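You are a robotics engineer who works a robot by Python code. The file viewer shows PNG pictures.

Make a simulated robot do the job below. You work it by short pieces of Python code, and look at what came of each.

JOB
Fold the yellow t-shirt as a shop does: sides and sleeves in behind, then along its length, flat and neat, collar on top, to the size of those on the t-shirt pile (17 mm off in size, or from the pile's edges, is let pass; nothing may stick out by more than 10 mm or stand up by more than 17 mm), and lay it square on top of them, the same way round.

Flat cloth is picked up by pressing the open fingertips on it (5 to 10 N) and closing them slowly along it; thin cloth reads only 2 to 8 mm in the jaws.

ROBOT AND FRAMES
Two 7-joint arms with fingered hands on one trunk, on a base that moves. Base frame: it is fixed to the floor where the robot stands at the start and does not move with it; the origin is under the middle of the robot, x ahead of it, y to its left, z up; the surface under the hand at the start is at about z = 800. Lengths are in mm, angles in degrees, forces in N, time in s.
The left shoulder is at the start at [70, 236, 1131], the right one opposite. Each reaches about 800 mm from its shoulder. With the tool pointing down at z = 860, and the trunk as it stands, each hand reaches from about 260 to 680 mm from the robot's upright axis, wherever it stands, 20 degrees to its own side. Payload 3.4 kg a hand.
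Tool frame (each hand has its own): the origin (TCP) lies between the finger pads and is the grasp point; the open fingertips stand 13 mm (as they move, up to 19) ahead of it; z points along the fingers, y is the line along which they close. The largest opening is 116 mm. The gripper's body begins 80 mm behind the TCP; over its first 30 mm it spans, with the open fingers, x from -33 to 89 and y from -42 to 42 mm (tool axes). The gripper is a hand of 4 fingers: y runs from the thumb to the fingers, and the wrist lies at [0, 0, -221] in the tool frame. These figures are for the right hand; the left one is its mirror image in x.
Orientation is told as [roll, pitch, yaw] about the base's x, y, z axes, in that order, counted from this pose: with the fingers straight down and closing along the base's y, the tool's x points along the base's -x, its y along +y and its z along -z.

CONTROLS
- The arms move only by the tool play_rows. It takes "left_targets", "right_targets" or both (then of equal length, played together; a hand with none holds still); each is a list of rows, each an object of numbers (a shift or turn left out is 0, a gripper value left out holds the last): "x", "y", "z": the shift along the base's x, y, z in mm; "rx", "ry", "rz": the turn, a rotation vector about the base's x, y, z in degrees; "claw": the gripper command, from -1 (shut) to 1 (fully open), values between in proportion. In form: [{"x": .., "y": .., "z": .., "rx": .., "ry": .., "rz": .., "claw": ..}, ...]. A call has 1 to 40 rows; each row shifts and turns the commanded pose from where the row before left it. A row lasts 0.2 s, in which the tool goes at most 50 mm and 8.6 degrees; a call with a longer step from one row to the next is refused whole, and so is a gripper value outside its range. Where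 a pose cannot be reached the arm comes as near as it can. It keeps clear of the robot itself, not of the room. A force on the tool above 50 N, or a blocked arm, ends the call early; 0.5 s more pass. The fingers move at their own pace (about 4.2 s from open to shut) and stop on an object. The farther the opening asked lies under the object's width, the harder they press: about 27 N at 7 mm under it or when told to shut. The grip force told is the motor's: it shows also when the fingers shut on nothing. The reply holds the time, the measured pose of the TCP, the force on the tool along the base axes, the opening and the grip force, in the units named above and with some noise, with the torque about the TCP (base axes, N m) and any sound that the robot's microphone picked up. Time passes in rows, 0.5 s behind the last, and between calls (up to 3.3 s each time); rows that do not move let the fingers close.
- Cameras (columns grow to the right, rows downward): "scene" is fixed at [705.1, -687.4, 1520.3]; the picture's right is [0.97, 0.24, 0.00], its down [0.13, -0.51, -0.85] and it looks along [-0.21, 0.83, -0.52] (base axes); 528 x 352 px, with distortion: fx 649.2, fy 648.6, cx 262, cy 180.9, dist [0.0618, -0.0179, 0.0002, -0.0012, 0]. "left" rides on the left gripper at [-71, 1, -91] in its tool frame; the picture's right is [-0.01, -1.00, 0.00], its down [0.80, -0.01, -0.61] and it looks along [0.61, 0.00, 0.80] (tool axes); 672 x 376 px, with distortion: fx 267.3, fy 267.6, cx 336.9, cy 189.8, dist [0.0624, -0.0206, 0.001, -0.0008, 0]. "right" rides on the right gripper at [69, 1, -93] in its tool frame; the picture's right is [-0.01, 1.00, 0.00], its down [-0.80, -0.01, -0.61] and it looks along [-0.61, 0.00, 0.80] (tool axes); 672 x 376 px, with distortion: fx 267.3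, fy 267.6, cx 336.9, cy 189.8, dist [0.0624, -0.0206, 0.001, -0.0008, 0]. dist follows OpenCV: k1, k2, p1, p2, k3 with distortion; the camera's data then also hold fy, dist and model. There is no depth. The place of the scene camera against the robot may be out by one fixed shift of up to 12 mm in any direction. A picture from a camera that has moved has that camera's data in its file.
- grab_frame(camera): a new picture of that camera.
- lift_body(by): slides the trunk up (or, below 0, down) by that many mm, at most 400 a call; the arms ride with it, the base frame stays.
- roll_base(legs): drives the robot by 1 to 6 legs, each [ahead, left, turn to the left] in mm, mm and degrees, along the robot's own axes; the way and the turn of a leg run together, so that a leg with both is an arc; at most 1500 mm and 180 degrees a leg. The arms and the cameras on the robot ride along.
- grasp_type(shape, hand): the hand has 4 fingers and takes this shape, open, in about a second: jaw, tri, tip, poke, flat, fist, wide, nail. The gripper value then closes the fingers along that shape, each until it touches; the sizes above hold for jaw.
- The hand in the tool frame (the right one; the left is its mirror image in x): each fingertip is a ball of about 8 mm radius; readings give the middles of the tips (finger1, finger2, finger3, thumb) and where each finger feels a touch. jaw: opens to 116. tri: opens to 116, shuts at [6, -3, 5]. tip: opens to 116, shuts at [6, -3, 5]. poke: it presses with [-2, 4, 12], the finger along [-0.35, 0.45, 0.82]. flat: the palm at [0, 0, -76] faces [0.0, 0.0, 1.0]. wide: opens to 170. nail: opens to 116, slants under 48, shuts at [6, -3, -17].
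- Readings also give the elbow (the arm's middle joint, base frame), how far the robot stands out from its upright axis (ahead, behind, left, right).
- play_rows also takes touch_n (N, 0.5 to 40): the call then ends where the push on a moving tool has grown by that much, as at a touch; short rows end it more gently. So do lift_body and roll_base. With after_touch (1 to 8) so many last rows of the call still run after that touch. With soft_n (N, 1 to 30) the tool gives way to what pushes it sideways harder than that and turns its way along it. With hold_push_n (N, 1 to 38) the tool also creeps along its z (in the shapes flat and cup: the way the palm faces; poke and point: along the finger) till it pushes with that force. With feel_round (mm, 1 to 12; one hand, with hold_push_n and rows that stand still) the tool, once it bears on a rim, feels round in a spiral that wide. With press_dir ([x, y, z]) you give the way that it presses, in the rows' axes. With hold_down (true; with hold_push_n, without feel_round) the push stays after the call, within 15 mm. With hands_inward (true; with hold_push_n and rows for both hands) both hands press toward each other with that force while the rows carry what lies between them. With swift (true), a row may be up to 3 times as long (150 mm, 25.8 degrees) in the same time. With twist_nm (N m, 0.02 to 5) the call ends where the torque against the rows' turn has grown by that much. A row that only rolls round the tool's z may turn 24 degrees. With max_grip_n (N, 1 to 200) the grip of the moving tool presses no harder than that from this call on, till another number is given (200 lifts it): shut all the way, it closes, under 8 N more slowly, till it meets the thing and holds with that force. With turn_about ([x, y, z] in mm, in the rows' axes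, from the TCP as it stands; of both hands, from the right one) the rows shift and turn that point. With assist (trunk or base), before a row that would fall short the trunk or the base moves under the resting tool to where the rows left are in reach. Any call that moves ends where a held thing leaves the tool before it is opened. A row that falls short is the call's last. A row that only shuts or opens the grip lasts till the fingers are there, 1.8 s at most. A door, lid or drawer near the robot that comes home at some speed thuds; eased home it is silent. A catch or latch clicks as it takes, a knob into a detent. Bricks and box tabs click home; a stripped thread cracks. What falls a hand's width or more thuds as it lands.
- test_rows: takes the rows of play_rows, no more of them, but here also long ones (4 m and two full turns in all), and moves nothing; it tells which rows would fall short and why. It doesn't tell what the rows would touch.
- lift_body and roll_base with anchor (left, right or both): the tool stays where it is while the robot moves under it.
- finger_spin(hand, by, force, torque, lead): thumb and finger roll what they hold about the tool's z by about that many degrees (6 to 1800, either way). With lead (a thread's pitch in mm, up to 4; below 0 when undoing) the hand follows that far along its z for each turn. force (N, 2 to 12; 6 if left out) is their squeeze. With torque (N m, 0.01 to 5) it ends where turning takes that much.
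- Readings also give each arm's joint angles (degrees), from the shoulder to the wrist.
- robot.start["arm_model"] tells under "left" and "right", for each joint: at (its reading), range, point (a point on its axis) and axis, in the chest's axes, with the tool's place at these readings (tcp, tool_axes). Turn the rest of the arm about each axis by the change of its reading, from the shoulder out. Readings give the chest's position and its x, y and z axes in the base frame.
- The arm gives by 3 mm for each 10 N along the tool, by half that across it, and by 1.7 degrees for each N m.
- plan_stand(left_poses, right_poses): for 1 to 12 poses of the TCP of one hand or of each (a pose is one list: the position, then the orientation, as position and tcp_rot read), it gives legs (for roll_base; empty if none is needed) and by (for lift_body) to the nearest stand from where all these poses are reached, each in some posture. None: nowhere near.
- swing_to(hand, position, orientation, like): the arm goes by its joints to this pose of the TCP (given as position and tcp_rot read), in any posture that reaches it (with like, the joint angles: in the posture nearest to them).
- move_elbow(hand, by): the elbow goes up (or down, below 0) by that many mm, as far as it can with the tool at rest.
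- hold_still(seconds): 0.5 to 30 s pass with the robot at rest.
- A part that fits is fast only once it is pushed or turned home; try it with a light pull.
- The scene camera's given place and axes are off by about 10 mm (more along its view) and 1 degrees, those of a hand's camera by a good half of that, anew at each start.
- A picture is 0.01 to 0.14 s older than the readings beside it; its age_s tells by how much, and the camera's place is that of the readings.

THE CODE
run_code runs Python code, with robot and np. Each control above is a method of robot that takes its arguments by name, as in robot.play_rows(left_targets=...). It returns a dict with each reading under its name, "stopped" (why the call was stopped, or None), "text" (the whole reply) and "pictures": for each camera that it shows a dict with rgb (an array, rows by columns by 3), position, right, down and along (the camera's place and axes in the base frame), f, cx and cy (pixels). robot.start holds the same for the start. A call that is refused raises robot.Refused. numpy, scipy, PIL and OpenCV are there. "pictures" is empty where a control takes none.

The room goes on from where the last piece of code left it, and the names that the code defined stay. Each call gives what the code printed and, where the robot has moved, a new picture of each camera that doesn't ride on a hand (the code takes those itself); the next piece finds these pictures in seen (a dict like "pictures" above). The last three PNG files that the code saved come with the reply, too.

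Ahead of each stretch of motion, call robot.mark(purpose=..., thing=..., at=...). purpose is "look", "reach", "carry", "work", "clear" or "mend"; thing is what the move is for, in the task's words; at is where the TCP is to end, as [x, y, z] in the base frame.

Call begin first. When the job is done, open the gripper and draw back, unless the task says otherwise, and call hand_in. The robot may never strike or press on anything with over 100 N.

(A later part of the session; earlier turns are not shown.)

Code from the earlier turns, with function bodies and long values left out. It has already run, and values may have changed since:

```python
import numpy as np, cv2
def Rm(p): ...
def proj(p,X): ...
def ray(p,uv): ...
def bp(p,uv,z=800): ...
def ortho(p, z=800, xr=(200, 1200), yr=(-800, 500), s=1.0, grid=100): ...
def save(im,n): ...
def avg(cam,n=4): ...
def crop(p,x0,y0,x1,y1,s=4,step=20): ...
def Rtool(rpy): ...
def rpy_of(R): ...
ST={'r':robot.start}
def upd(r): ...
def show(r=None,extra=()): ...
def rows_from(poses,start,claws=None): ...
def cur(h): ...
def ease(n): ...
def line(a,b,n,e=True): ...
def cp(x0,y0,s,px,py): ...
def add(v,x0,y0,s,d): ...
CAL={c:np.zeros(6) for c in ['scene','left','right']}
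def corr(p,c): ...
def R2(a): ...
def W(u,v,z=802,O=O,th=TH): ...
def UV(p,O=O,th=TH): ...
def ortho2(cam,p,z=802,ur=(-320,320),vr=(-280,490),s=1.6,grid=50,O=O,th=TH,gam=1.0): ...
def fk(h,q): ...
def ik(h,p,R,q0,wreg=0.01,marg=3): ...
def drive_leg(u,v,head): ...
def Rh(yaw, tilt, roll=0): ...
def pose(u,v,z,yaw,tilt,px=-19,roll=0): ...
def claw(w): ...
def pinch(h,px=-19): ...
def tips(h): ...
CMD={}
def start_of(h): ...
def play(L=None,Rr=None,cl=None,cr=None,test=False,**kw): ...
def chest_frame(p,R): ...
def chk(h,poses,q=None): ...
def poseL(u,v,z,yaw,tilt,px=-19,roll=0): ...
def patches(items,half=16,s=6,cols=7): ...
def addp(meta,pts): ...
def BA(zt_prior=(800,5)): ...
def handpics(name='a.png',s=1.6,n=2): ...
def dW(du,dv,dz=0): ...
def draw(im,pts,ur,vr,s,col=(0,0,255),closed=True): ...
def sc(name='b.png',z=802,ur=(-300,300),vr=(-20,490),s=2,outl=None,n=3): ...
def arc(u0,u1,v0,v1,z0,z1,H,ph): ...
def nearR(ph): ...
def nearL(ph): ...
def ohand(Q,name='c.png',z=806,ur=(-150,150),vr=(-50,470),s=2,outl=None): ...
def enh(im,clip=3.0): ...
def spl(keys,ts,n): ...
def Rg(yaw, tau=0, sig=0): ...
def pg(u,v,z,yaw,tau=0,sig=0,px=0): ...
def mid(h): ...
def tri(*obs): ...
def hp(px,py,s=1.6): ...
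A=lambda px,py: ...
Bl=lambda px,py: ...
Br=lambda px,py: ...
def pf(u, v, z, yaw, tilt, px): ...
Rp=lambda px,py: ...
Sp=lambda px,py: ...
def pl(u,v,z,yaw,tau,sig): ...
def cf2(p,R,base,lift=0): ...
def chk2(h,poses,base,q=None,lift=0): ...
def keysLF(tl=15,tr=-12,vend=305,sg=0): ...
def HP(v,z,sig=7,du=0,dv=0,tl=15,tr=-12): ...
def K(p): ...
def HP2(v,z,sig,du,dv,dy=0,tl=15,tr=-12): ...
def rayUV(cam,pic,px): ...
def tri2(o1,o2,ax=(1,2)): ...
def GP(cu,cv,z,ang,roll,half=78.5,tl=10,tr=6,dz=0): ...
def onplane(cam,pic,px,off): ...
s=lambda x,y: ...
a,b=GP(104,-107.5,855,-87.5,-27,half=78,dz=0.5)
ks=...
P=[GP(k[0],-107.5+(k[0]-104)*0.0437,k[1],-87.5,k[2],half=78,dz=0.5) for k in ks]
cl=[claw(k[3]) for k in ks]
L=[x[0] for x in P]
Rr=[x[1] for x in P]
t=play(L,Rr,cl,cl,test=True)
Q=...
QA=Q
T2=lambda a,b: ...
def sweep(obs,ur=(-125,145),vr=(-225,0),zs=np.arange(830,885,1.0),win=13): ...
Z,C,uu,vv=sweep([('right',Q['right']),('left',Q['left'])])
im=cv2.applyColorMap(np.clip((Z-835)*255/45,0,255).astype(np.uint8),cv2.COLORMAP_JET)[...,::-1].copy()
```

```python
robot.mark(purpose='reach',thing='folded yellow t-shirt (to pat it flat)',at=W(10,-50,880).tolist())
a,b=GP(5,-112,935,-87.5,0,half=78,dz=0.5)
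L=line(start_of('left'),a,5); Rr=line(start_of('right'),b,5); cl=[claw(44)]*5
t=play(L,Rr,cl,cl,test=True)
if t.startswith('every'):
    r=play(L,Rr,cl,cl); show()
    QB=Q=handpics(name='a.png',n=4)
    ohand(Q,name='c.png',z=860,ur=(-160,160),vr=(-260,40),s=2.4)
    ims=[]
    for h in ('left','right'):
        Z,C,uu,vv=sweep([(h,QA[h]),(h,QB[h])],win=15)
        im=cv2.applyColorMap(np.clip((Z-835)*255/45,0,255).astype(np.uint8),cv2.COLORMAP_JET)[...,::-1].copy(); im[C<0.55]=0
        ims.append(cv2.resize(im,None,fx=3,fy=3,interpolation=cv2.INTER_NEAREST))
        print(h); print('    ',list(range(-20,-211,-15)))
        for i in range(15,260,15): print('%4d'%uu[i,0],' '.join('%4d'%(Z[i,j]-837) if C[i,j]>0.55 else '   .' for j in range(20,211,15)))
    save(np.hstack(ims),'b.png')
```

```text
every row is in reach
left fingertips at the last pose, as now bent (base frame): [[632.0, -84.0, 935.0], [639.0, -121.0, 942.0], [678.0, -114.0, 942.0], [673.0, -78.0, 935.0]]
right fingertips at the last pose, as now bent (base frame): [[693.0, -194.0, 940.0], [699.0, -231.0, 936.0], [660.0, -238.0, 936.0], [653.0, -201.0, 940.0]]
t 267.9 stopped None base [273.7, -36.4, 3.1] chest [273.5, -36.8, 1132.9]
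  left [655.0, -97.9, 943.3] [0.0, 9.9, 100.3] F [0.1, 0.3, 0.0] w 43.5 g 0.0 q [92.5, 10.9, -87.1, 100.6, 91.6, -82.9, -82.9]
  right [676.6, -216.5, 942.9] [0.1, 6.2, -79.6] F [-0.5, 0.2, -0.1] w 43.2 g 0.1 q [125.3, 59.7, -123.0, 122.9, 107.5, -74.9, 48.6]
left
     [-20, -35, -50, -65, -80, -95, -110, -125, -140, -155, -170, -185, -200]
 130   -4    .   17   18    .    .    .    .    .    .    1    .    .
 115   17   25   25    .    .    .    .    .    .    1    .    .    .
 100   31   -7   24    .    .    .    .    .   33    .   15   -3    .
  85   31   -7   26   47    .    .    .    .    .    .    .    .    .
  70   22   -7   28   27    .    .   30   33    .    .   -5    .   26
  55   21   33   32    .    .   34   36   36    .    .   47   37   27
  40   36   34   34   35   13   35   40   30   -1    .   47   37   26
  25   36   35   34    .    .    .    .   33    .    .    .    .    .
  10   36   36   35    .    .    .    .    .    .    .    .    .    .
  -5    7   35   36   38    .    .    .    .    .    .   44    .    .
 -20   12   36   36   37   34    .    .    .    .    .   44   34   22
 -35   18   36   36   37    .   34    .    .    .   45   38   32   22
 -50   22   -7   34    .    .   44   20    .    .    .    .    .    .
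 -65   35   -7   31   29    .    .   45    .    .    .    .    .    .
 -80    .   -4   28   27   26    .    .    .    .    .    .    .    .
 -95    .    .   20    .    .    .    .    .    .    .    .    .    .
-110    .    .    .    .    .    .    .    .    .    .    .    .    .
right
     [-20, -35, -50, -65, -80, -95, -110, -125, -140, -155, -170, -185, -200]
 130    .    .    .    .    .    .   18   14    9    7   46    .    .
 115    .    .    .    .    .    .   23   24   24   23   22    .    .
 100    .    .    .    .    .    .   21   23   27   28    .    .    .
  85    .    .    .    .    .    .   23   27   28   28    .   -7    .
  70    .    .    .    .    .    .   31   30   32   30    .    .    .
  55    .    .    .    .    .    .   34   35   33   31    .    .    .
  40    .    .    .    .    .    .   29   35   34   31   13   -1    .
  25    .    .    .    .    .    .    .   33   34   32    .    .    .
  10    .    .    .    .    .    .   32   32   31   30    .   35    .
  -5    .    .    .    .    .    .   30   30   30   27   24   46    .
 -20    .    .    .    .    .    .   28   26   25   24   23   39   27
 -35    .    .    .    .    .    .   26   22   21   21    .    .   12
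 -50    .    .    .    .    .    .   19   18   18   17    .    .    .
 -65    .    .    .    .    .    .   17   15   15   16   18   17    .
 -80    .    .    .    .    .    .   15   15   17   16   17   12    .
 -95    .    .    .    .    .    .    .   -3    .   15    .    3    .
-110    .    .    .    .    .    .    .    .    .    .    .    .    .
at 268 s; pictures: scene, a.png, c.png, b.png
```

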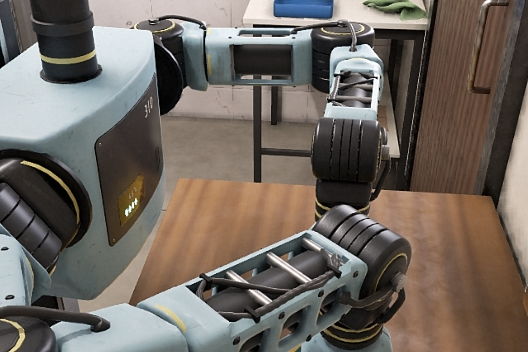

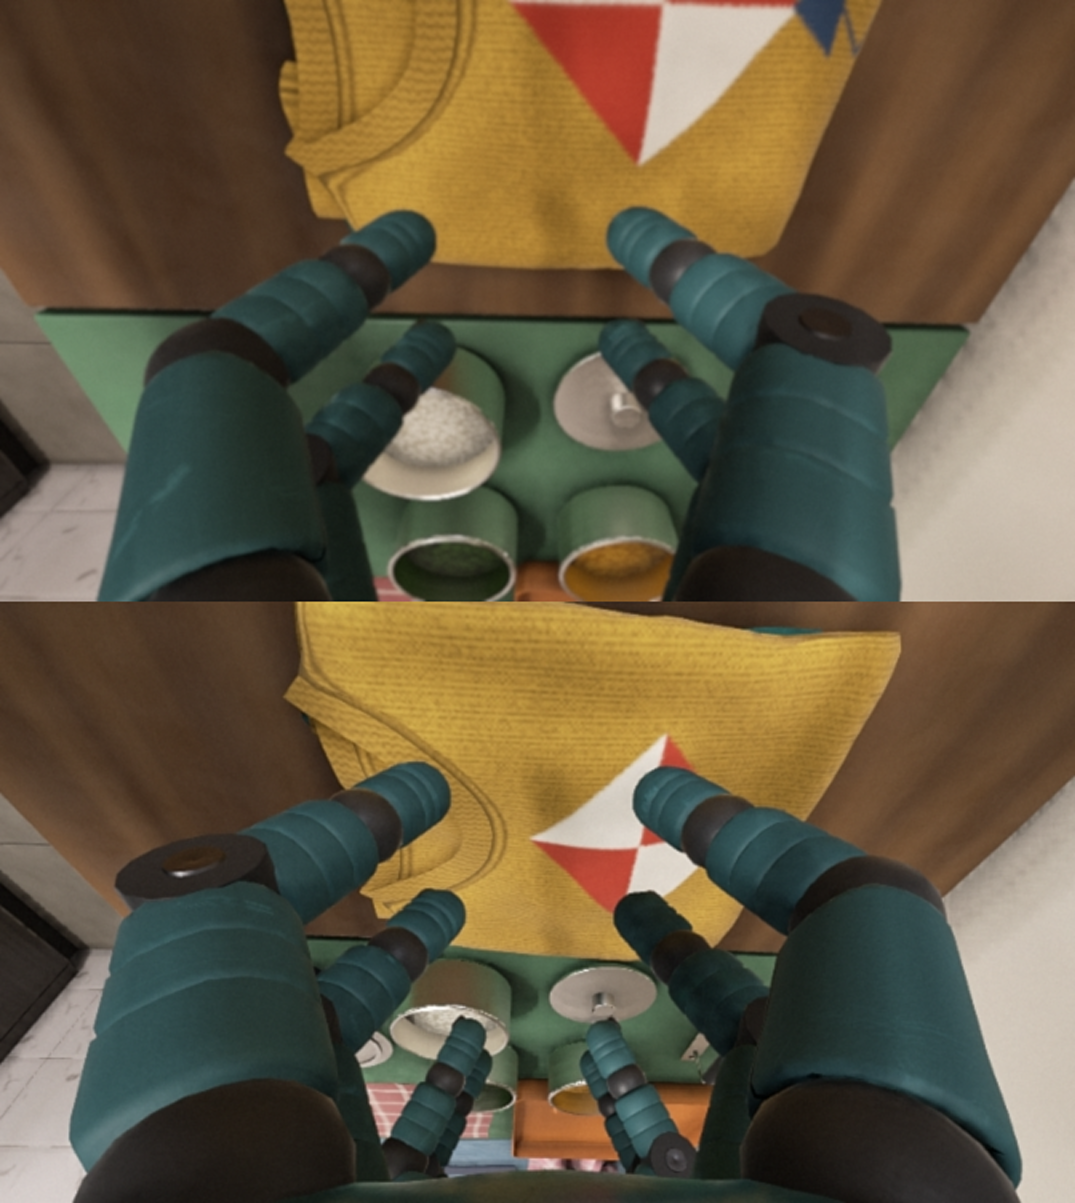

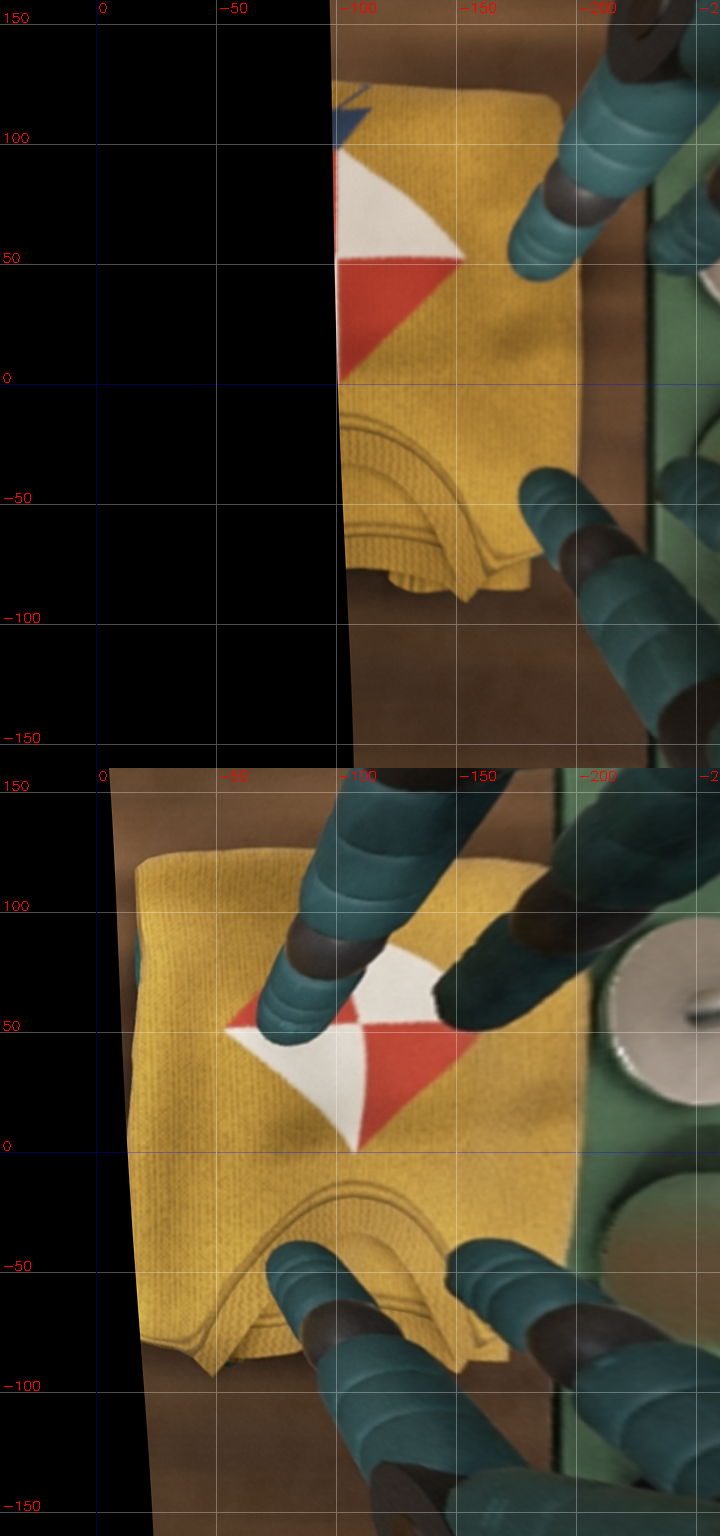

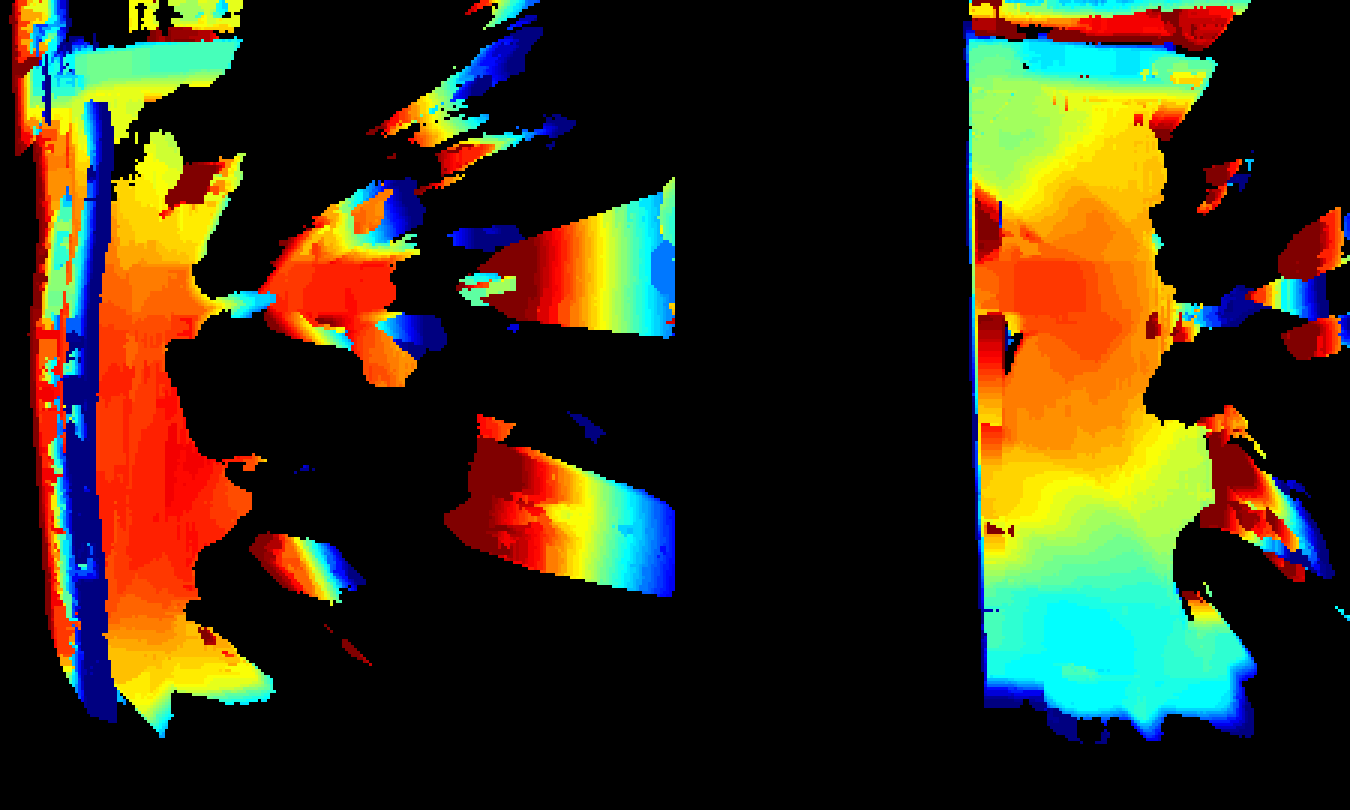

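```python
YR=-87.5
robot.mark(purpose='work',thing='folded yellow t-shirt (pat flat)',at=W(38,-137,866).tolist())
pL=pg(10,130,968,92.5,0,-8,0)
L=line(start_of('left'),pL,9)
Rr=line(start_of('right'),pg(38,-137,893,YR),7)+line(pg(38,-137,893,YR),pg(38,-137,870,YR),2)
t=play(L,Rr,[1.0]*9,[claw(30)]*9,test=True)
def press(f=5,n=5):
    r=upd(robot.play_rows(right_targets=[{}]*n,hold_push_n=f,press_dir=[0,0,-1])); CMD.clear()
    print('  pressed',mid('right'),r['right_contact_force'],r['stopped'])
def hop(u,v,z,w=None,top=897,n=7):
    m=mid('right'); k=spl([m,[m[0],m[1],top-8],[(m[0]+u)/2,(m[1]+v)/2,top],[u,v,top-8],[u,v,z]],[0,0.27,0.5,0.73,1],n)
    k[:2,:2]=m[:2]; k[-2:,:2]=[u,v]
    return play(Rr=[pg(*x,YR) for x in k],cr=None if w is None else [None,None]+[claw(w)]*(n-2))
if t.startswith('every'):
    r=play(L,Rr,[1.0]*9,[claw(30)]*9); print(r['stopped'])
    press()
    hop(35,-62,868,n=8); press()
    hop(-38,-58,868,n=8); press()
    m=mid('right')
    k=spl([m,[m[0],m[1],890],[-52,-90,915],[-60,-104,918]],[0,0.3,0.7,1],7); k[:2,:2]=m[:2]
    r=play(Rr=[pg(*x,YR) for x in k],cr=[None,None]+[claw(3)]*5); show()
    QC=Q=handpics(name='a.png',n=4)
    ohand(Q,name='c.png',z=857,ur=(-160,160),vr=(-260,40),s=2.4)
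```

```text
every row is in reach
left fingertips at the last pose, as now bent (base frame): [[605.0, 96.0, 966.0], [612.0, 59.0, 971.0], [671.0, 70.0, 971.0], [664.0, 106.0, 966.0]]
right fingertips at the last pose, as now bent (base frame): [[728.0, -154.0, 870.0], [735.0, -192.0, 870.0], [676.0, -202.0, 870.0], [669.0, -165.0, 870.0]]
None
  pressed [  37.6 -138.7  865.5] [-0.5, 0.1, 1.0] None
  pressed [ 34.8 -61.4 864.1] [0.0, 0.1, 0.8] None
  pressed [  4.5 -60.4 888.9] [-0.7, -0.2, 0.0] None
t 281.0 stopped None base [273.7, -36.4, 3.1] chest [273.1, -35.6, 1132.7]
  left [638.0, 83.4, 973.0] [0.4, 8.2, 100.4] F [-0.1, 0.8, 0.1] w 115.9 g 0.0 q [94.1, 47.5, -82.5, 124.2, 99.3, -89.0, -95.2]
  right [600.2, -157.6, 922.4] [-0.1, 0.2, -79.5] F [-0.2, 0.2, -0.5] w 2.7 g 0.1 q [123.6, 47.8, -119.9, 136.4, 103.0, -71.7, 73.3]
at 281 s; pictures: scene, a.png, c.png
```

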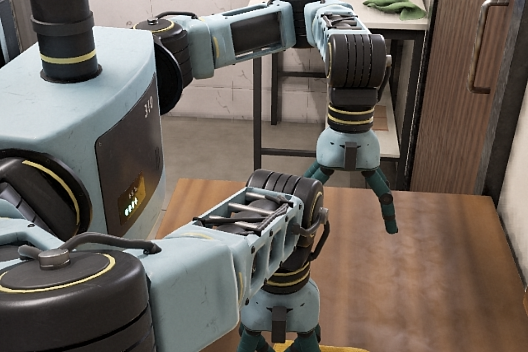

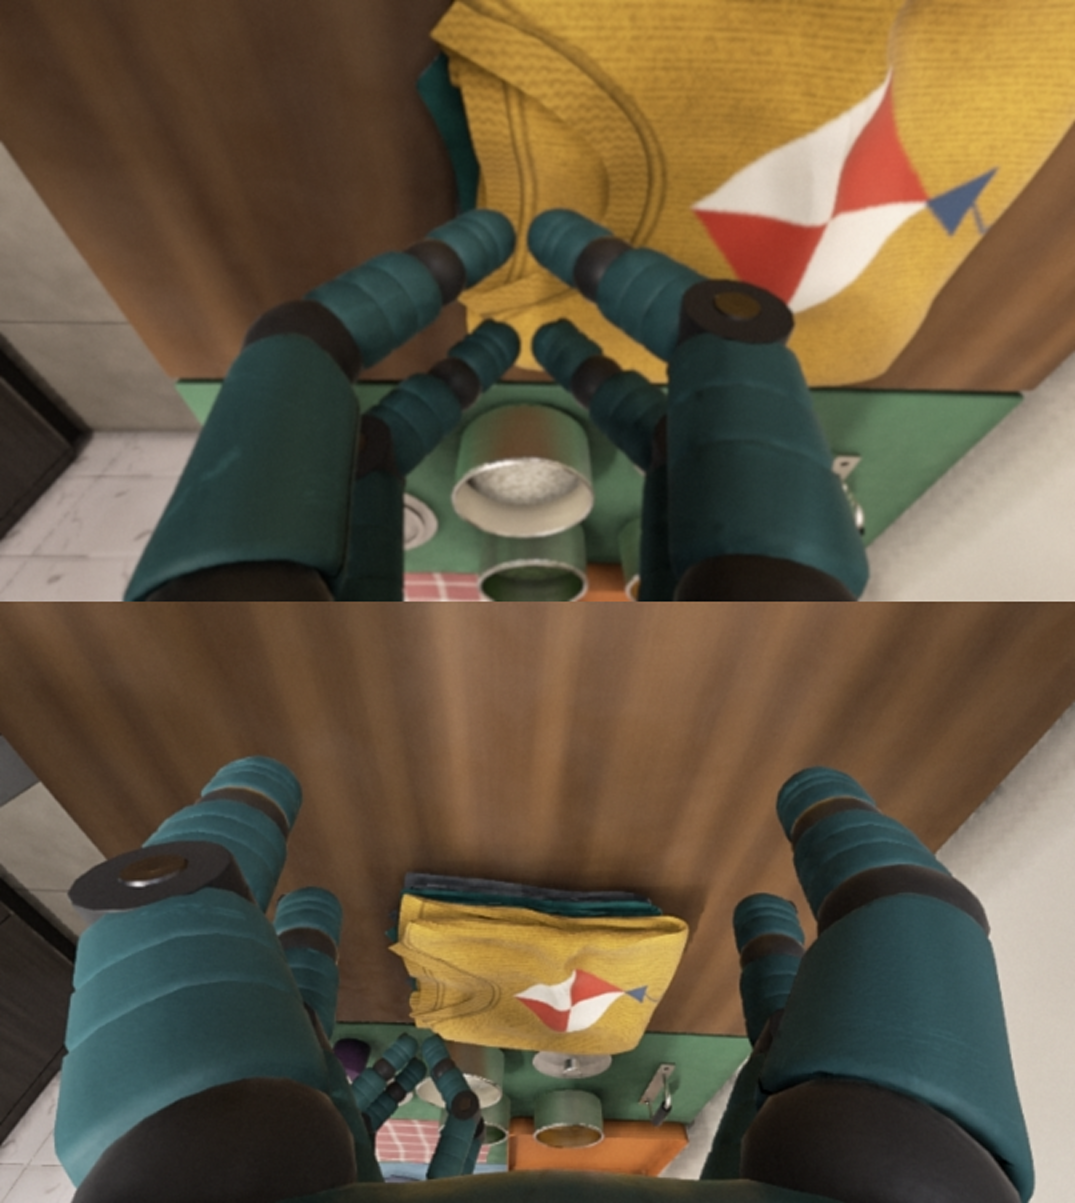

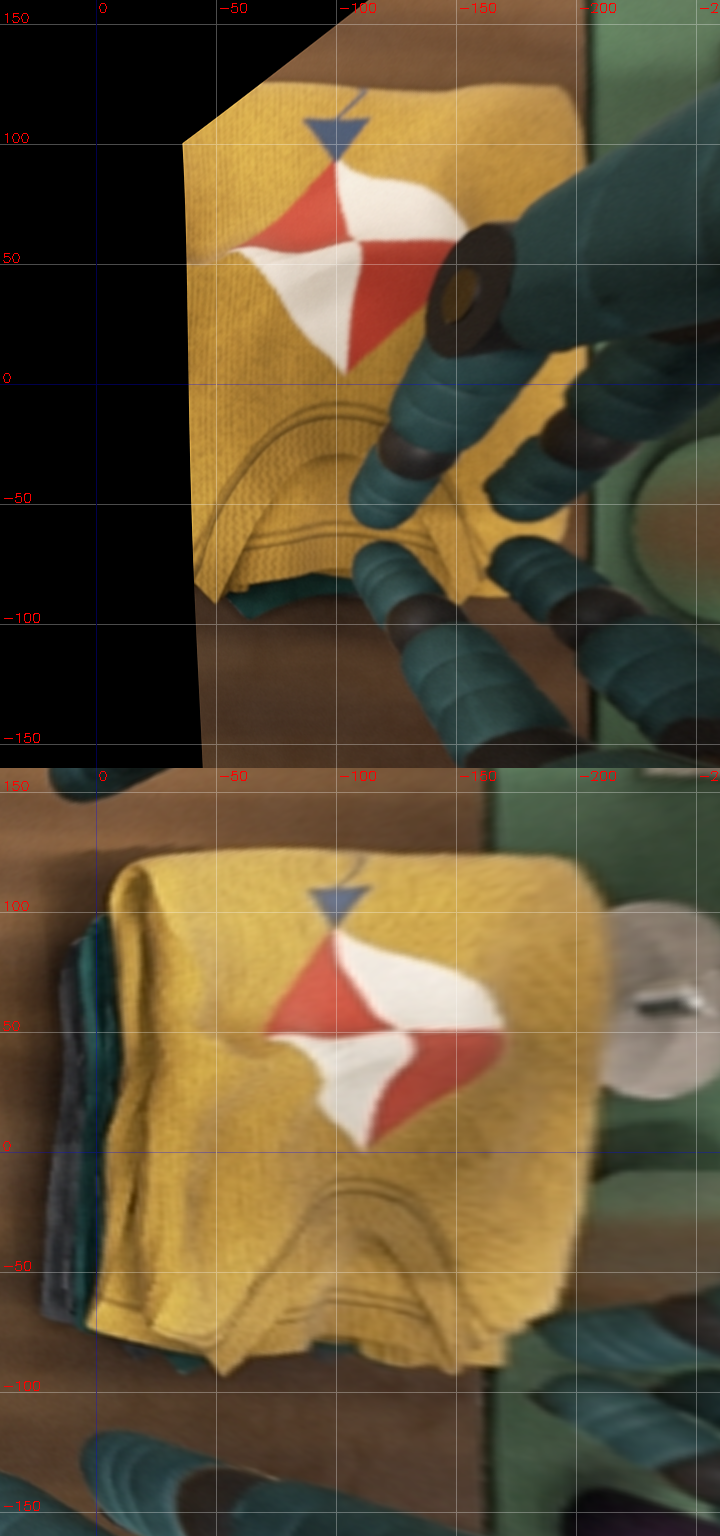

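```python
T2=lambda a,b:tri(('right',Q['right'],hp(*a)),('left',Q['left'],hp(*b)))
save(np.vstack([crop(Q['left'],230,160,450,290,5,20),crop(Q['right'],420,20,640,220,5,20)]),'b.png')
print('logo near',T2((693,210),(514,997)))
print('logo centre',T2((830,221),(571,1006)))
print('logo left',T2((891,72),(576,969)))
print('logo far',T2((927,203),(624,994)))
print('tipL',T2((431,36),(389,948)))
print('tipR',T2((458,298),(410,1023)))
for pose in (pg(-38,-58,868,YR),pg(-62,-104,858,YR),pg(-75,-108,858,YR),pg(-62,-104,858,YR,-10,0),pg(-38,-58,868,YR,-10,0)):
    print(chk('right',[pose])); play(Rr=line(cur('right'),pose,4),test=True)
print(ST['r']['text'][:300])
```

```text
logo near ([1.2, -100.6, 865.2], [0.5, 0.5])
logo centre ([47.9, -100.6, 871.9], [0.8, 0.8])
logo left ([46.5, -54.2, 869.0], [0.5, 0.5])
logo far ([92.1, -99.6, 858.3], [0.2, 0.2])
tipL ([-91.1, -49.5, 859.5], [0.5, 0.5])
tipR ([-89.2, -142.8, 867.4], [0.4, 0.4])
[([114.0, 33.0, -120.0, 127.0, 97.0, -65.0, 79.0], np.float64(0.0))]
every row is in reach
right fingertips at the last pose, as now bent (base frame): [[621.0, -89.0, 868.0], [628.0, -126.0, 869.0], [610.0, -130.0, 868.0], [603.0, -92.0, 868.0]]
[([116.0, 44.0, -126.0, 135.0, 92.0, -65.0, 77.0], np.float64(0.0))]
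every row is in reach
right fingertips at the last pose, as now bent (base frame): [[603.0, -138.0, 858.0], [610.0, -175.0, 859.0], [593.0, -179.0, 858.0], [586.0, -141.0, 858.0]]
[([117.0, 46.0, -127.0, 138.0, 90.0, -66.0, 79.0], np.float64(0.0))]
every row is in reach
right fingertips at the last pose, as now bent (base frame): [[591.0, -144.0, 858.0], [598.0, -181.0, 859.0], [580.0, -184.0, 858.0], [573.0, -147.0, 858.0]]
[([113.0, 42.0, -124.0, 127.0, 104.0, -69.0, 67.0], np.float64(0.0))]
every row is in reach
right fingertips at the last pose, as now bent (base frame): [[603.0, -138.0, 856.0], [610.0, -175.0, 857.0], [593.0, -178.0, 859.0], [586.0, -141.0, 859.0]]
[([111.0, 32.0, -119.0, 118.0, 108.0, -70.0, 69.0], np.float64(0.0))]
every row is in reach
right fingertips at the last pose, as now bent (base frame): [[621.0, -89.0, 866.0], [628.0, -126.0, 867.0], [610.0, -130.0, 869.0], [603.0, -92.0, 869.0]]
time_s: 281.0
left_position: [638.0, 83.4, 973.0]
left_tcp_rot: [0.4, 8.2, 100.4]
left_contact_force: [-0.1, 0.8, 0.1]
left_moment: [-0.14, 0.01, 0.0]
left_gripper_width: 115.9
left_finger_force: 0.0
left_shape: jaw
left_fingertips: [[-19.6, 65.6, 5.3], [18.7, 66.3, 5.5], [18.7, -65.7, 5.1], [-17.9,
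at 281 s; pictures: scene, b.png
```

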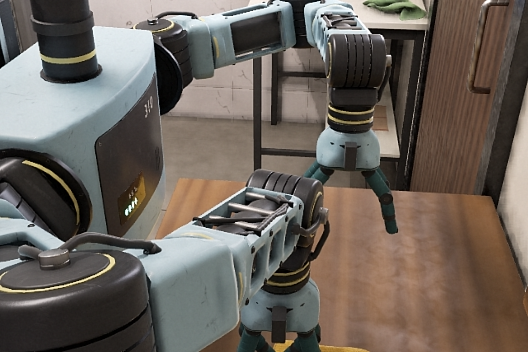

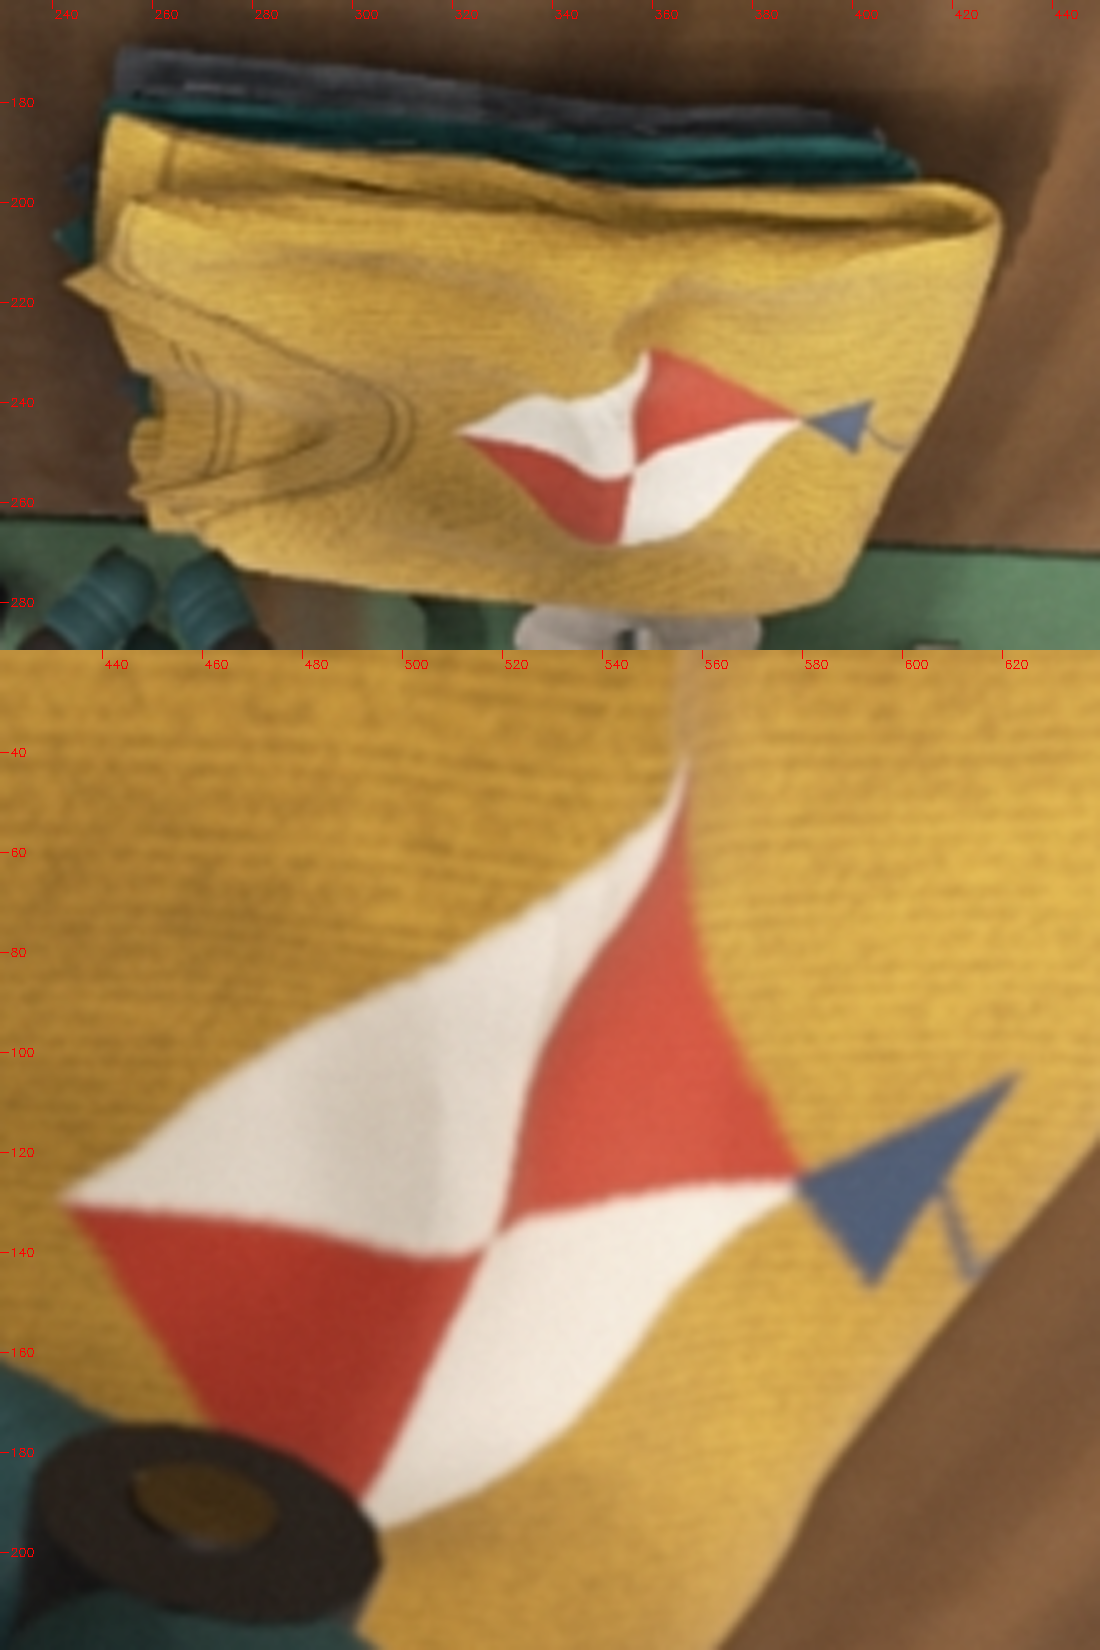

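```python
robot.mark(purpose='work',thing='folded yellow t-shirt (draw it square on the pile)',at=W(-72,-108,856).tolist())
r=play(Rr=line(start_of('right'),pg(-63,-101,853,YR),4)); print(r['stopped'],r['right_contact_force'],mid('right'),r['right_gripper_width'])
rows=[{}]*5+[dW(-9*f,-7*f) for f in (0.1,0.2,0.25,0.25,0.2)]+[{}]
r=upd(robot.play_rows(right_targets=rows,hold_push_n=3,press_dir=[0,0,-1])); CMD.clear()
print(r['stopped'],r['right_contact_force'],mid('right'),r['right_gripper_width'],r['right_finger_force'])
QD=Q=handpics(name='a.png',n=4)
save(np.vstack([crop(QC['left'],230,160,450,290,5,20),crop(Q['left'],230,160,450,290,5,20)]),'b.png')
```

```text
None [0.7, -0.7, 5.1] [ -63.4 -100.9  854. ] 2.7
None [0.4, 1.2, 1.7] [ -72.5 -107.8  854.6] 1.9 0.0
at 285 s; pictures: scene, a.png, b.png
```

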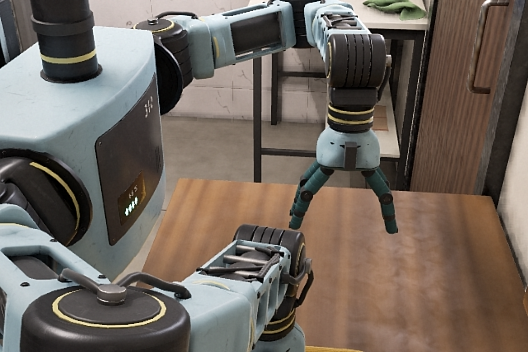

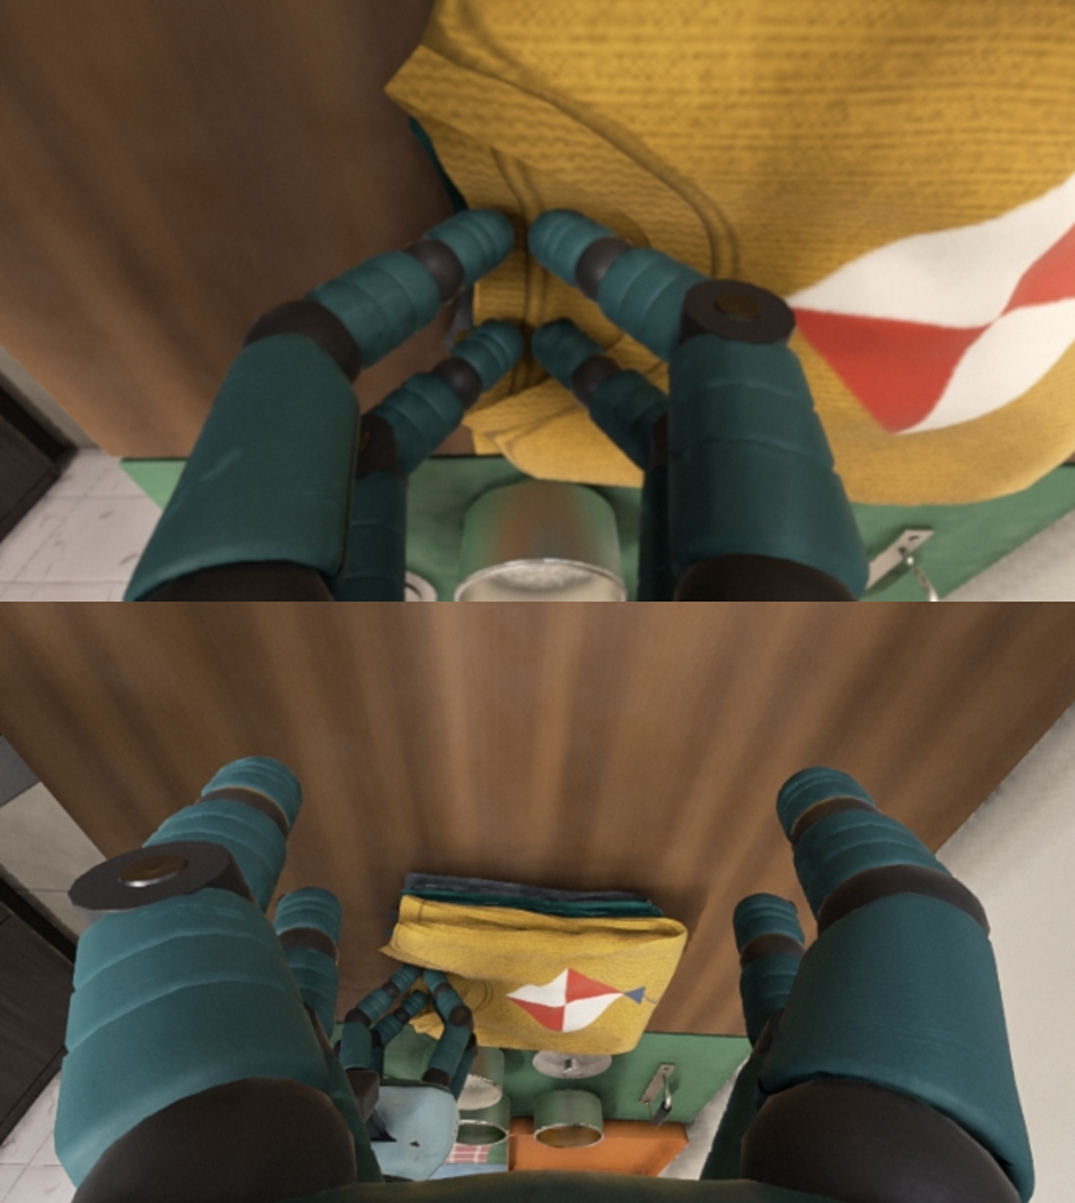

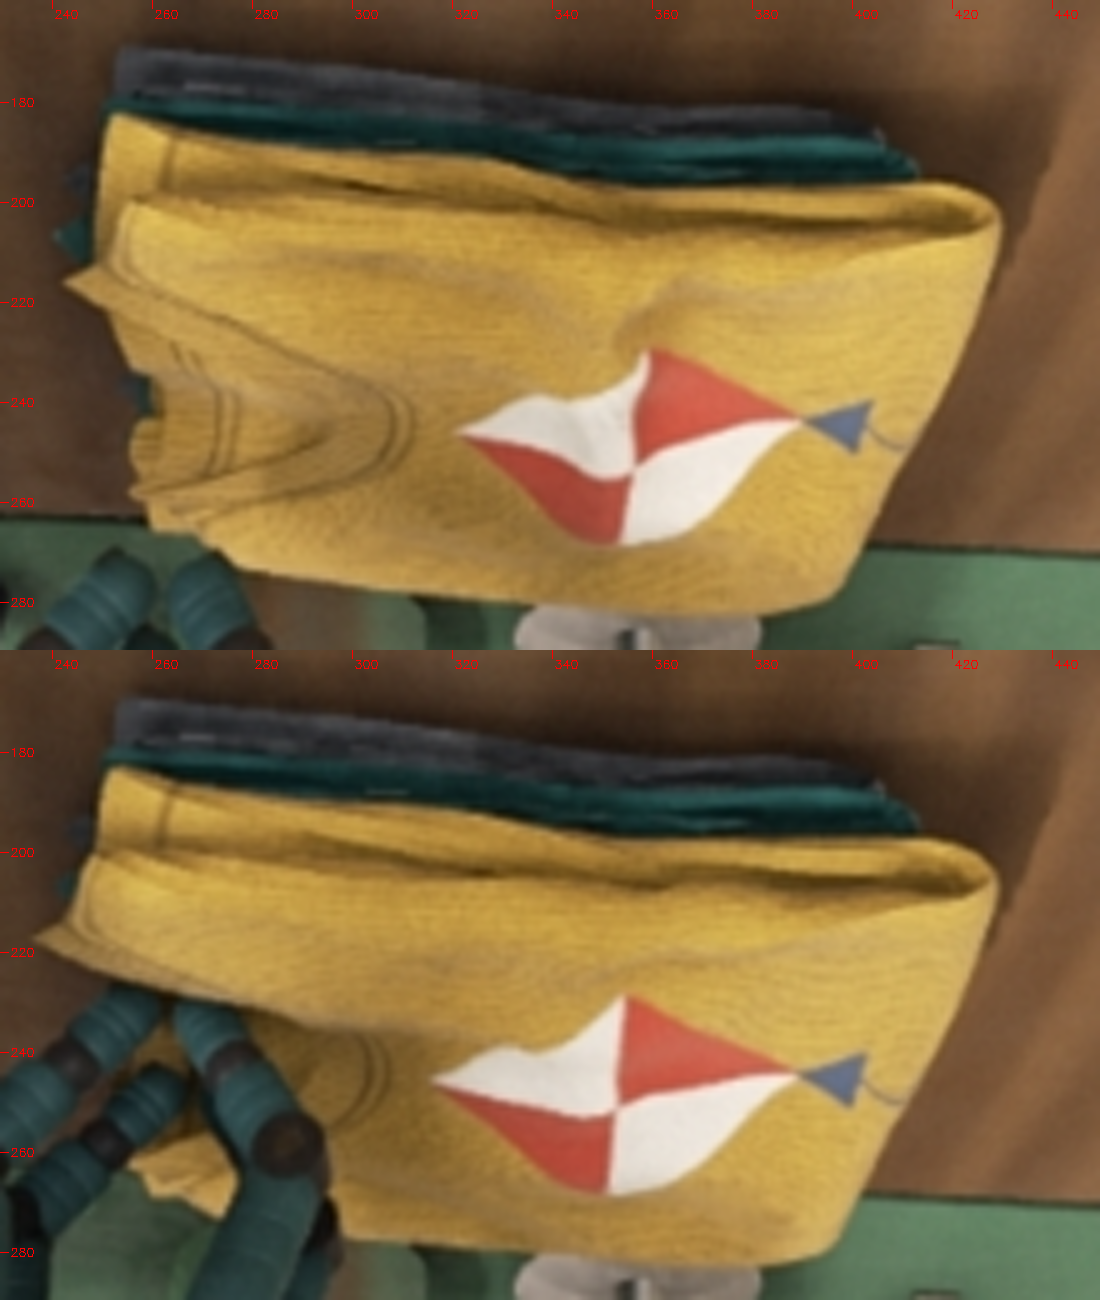

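```python
robot.mark(purpose='reach',thing='left shoulder of the folded yellow t-shirt (to pat it flat)',at=W(-35,-56,866).tolist())
m=mid('right')
k=spl([m,[m[0],m[1],882],[-52,-78,905],[-35,-56,905]],[0,0.33,0.7,1],7); k[:2,:2]=m[:2]
r=play(Rr=[pg(*x,YR) for x in k]); print(r['stopped'],mid('right'))
QE=Q=handpics(name='a.png',n=5)
ohand(Q,name='c.png',z=845,ur=(-160,160),vr=(-260,40),s=2.4)
save(np.vstack([crop(Q['left'],230,160,450,290,5,20),crop(Q['right'],160,0,380,130,5,20)]),'b.png')
```

```text
None [-35.3 -56.  904. ]
at 287 s; pictures: scene, a.png, c.png, b.png
```

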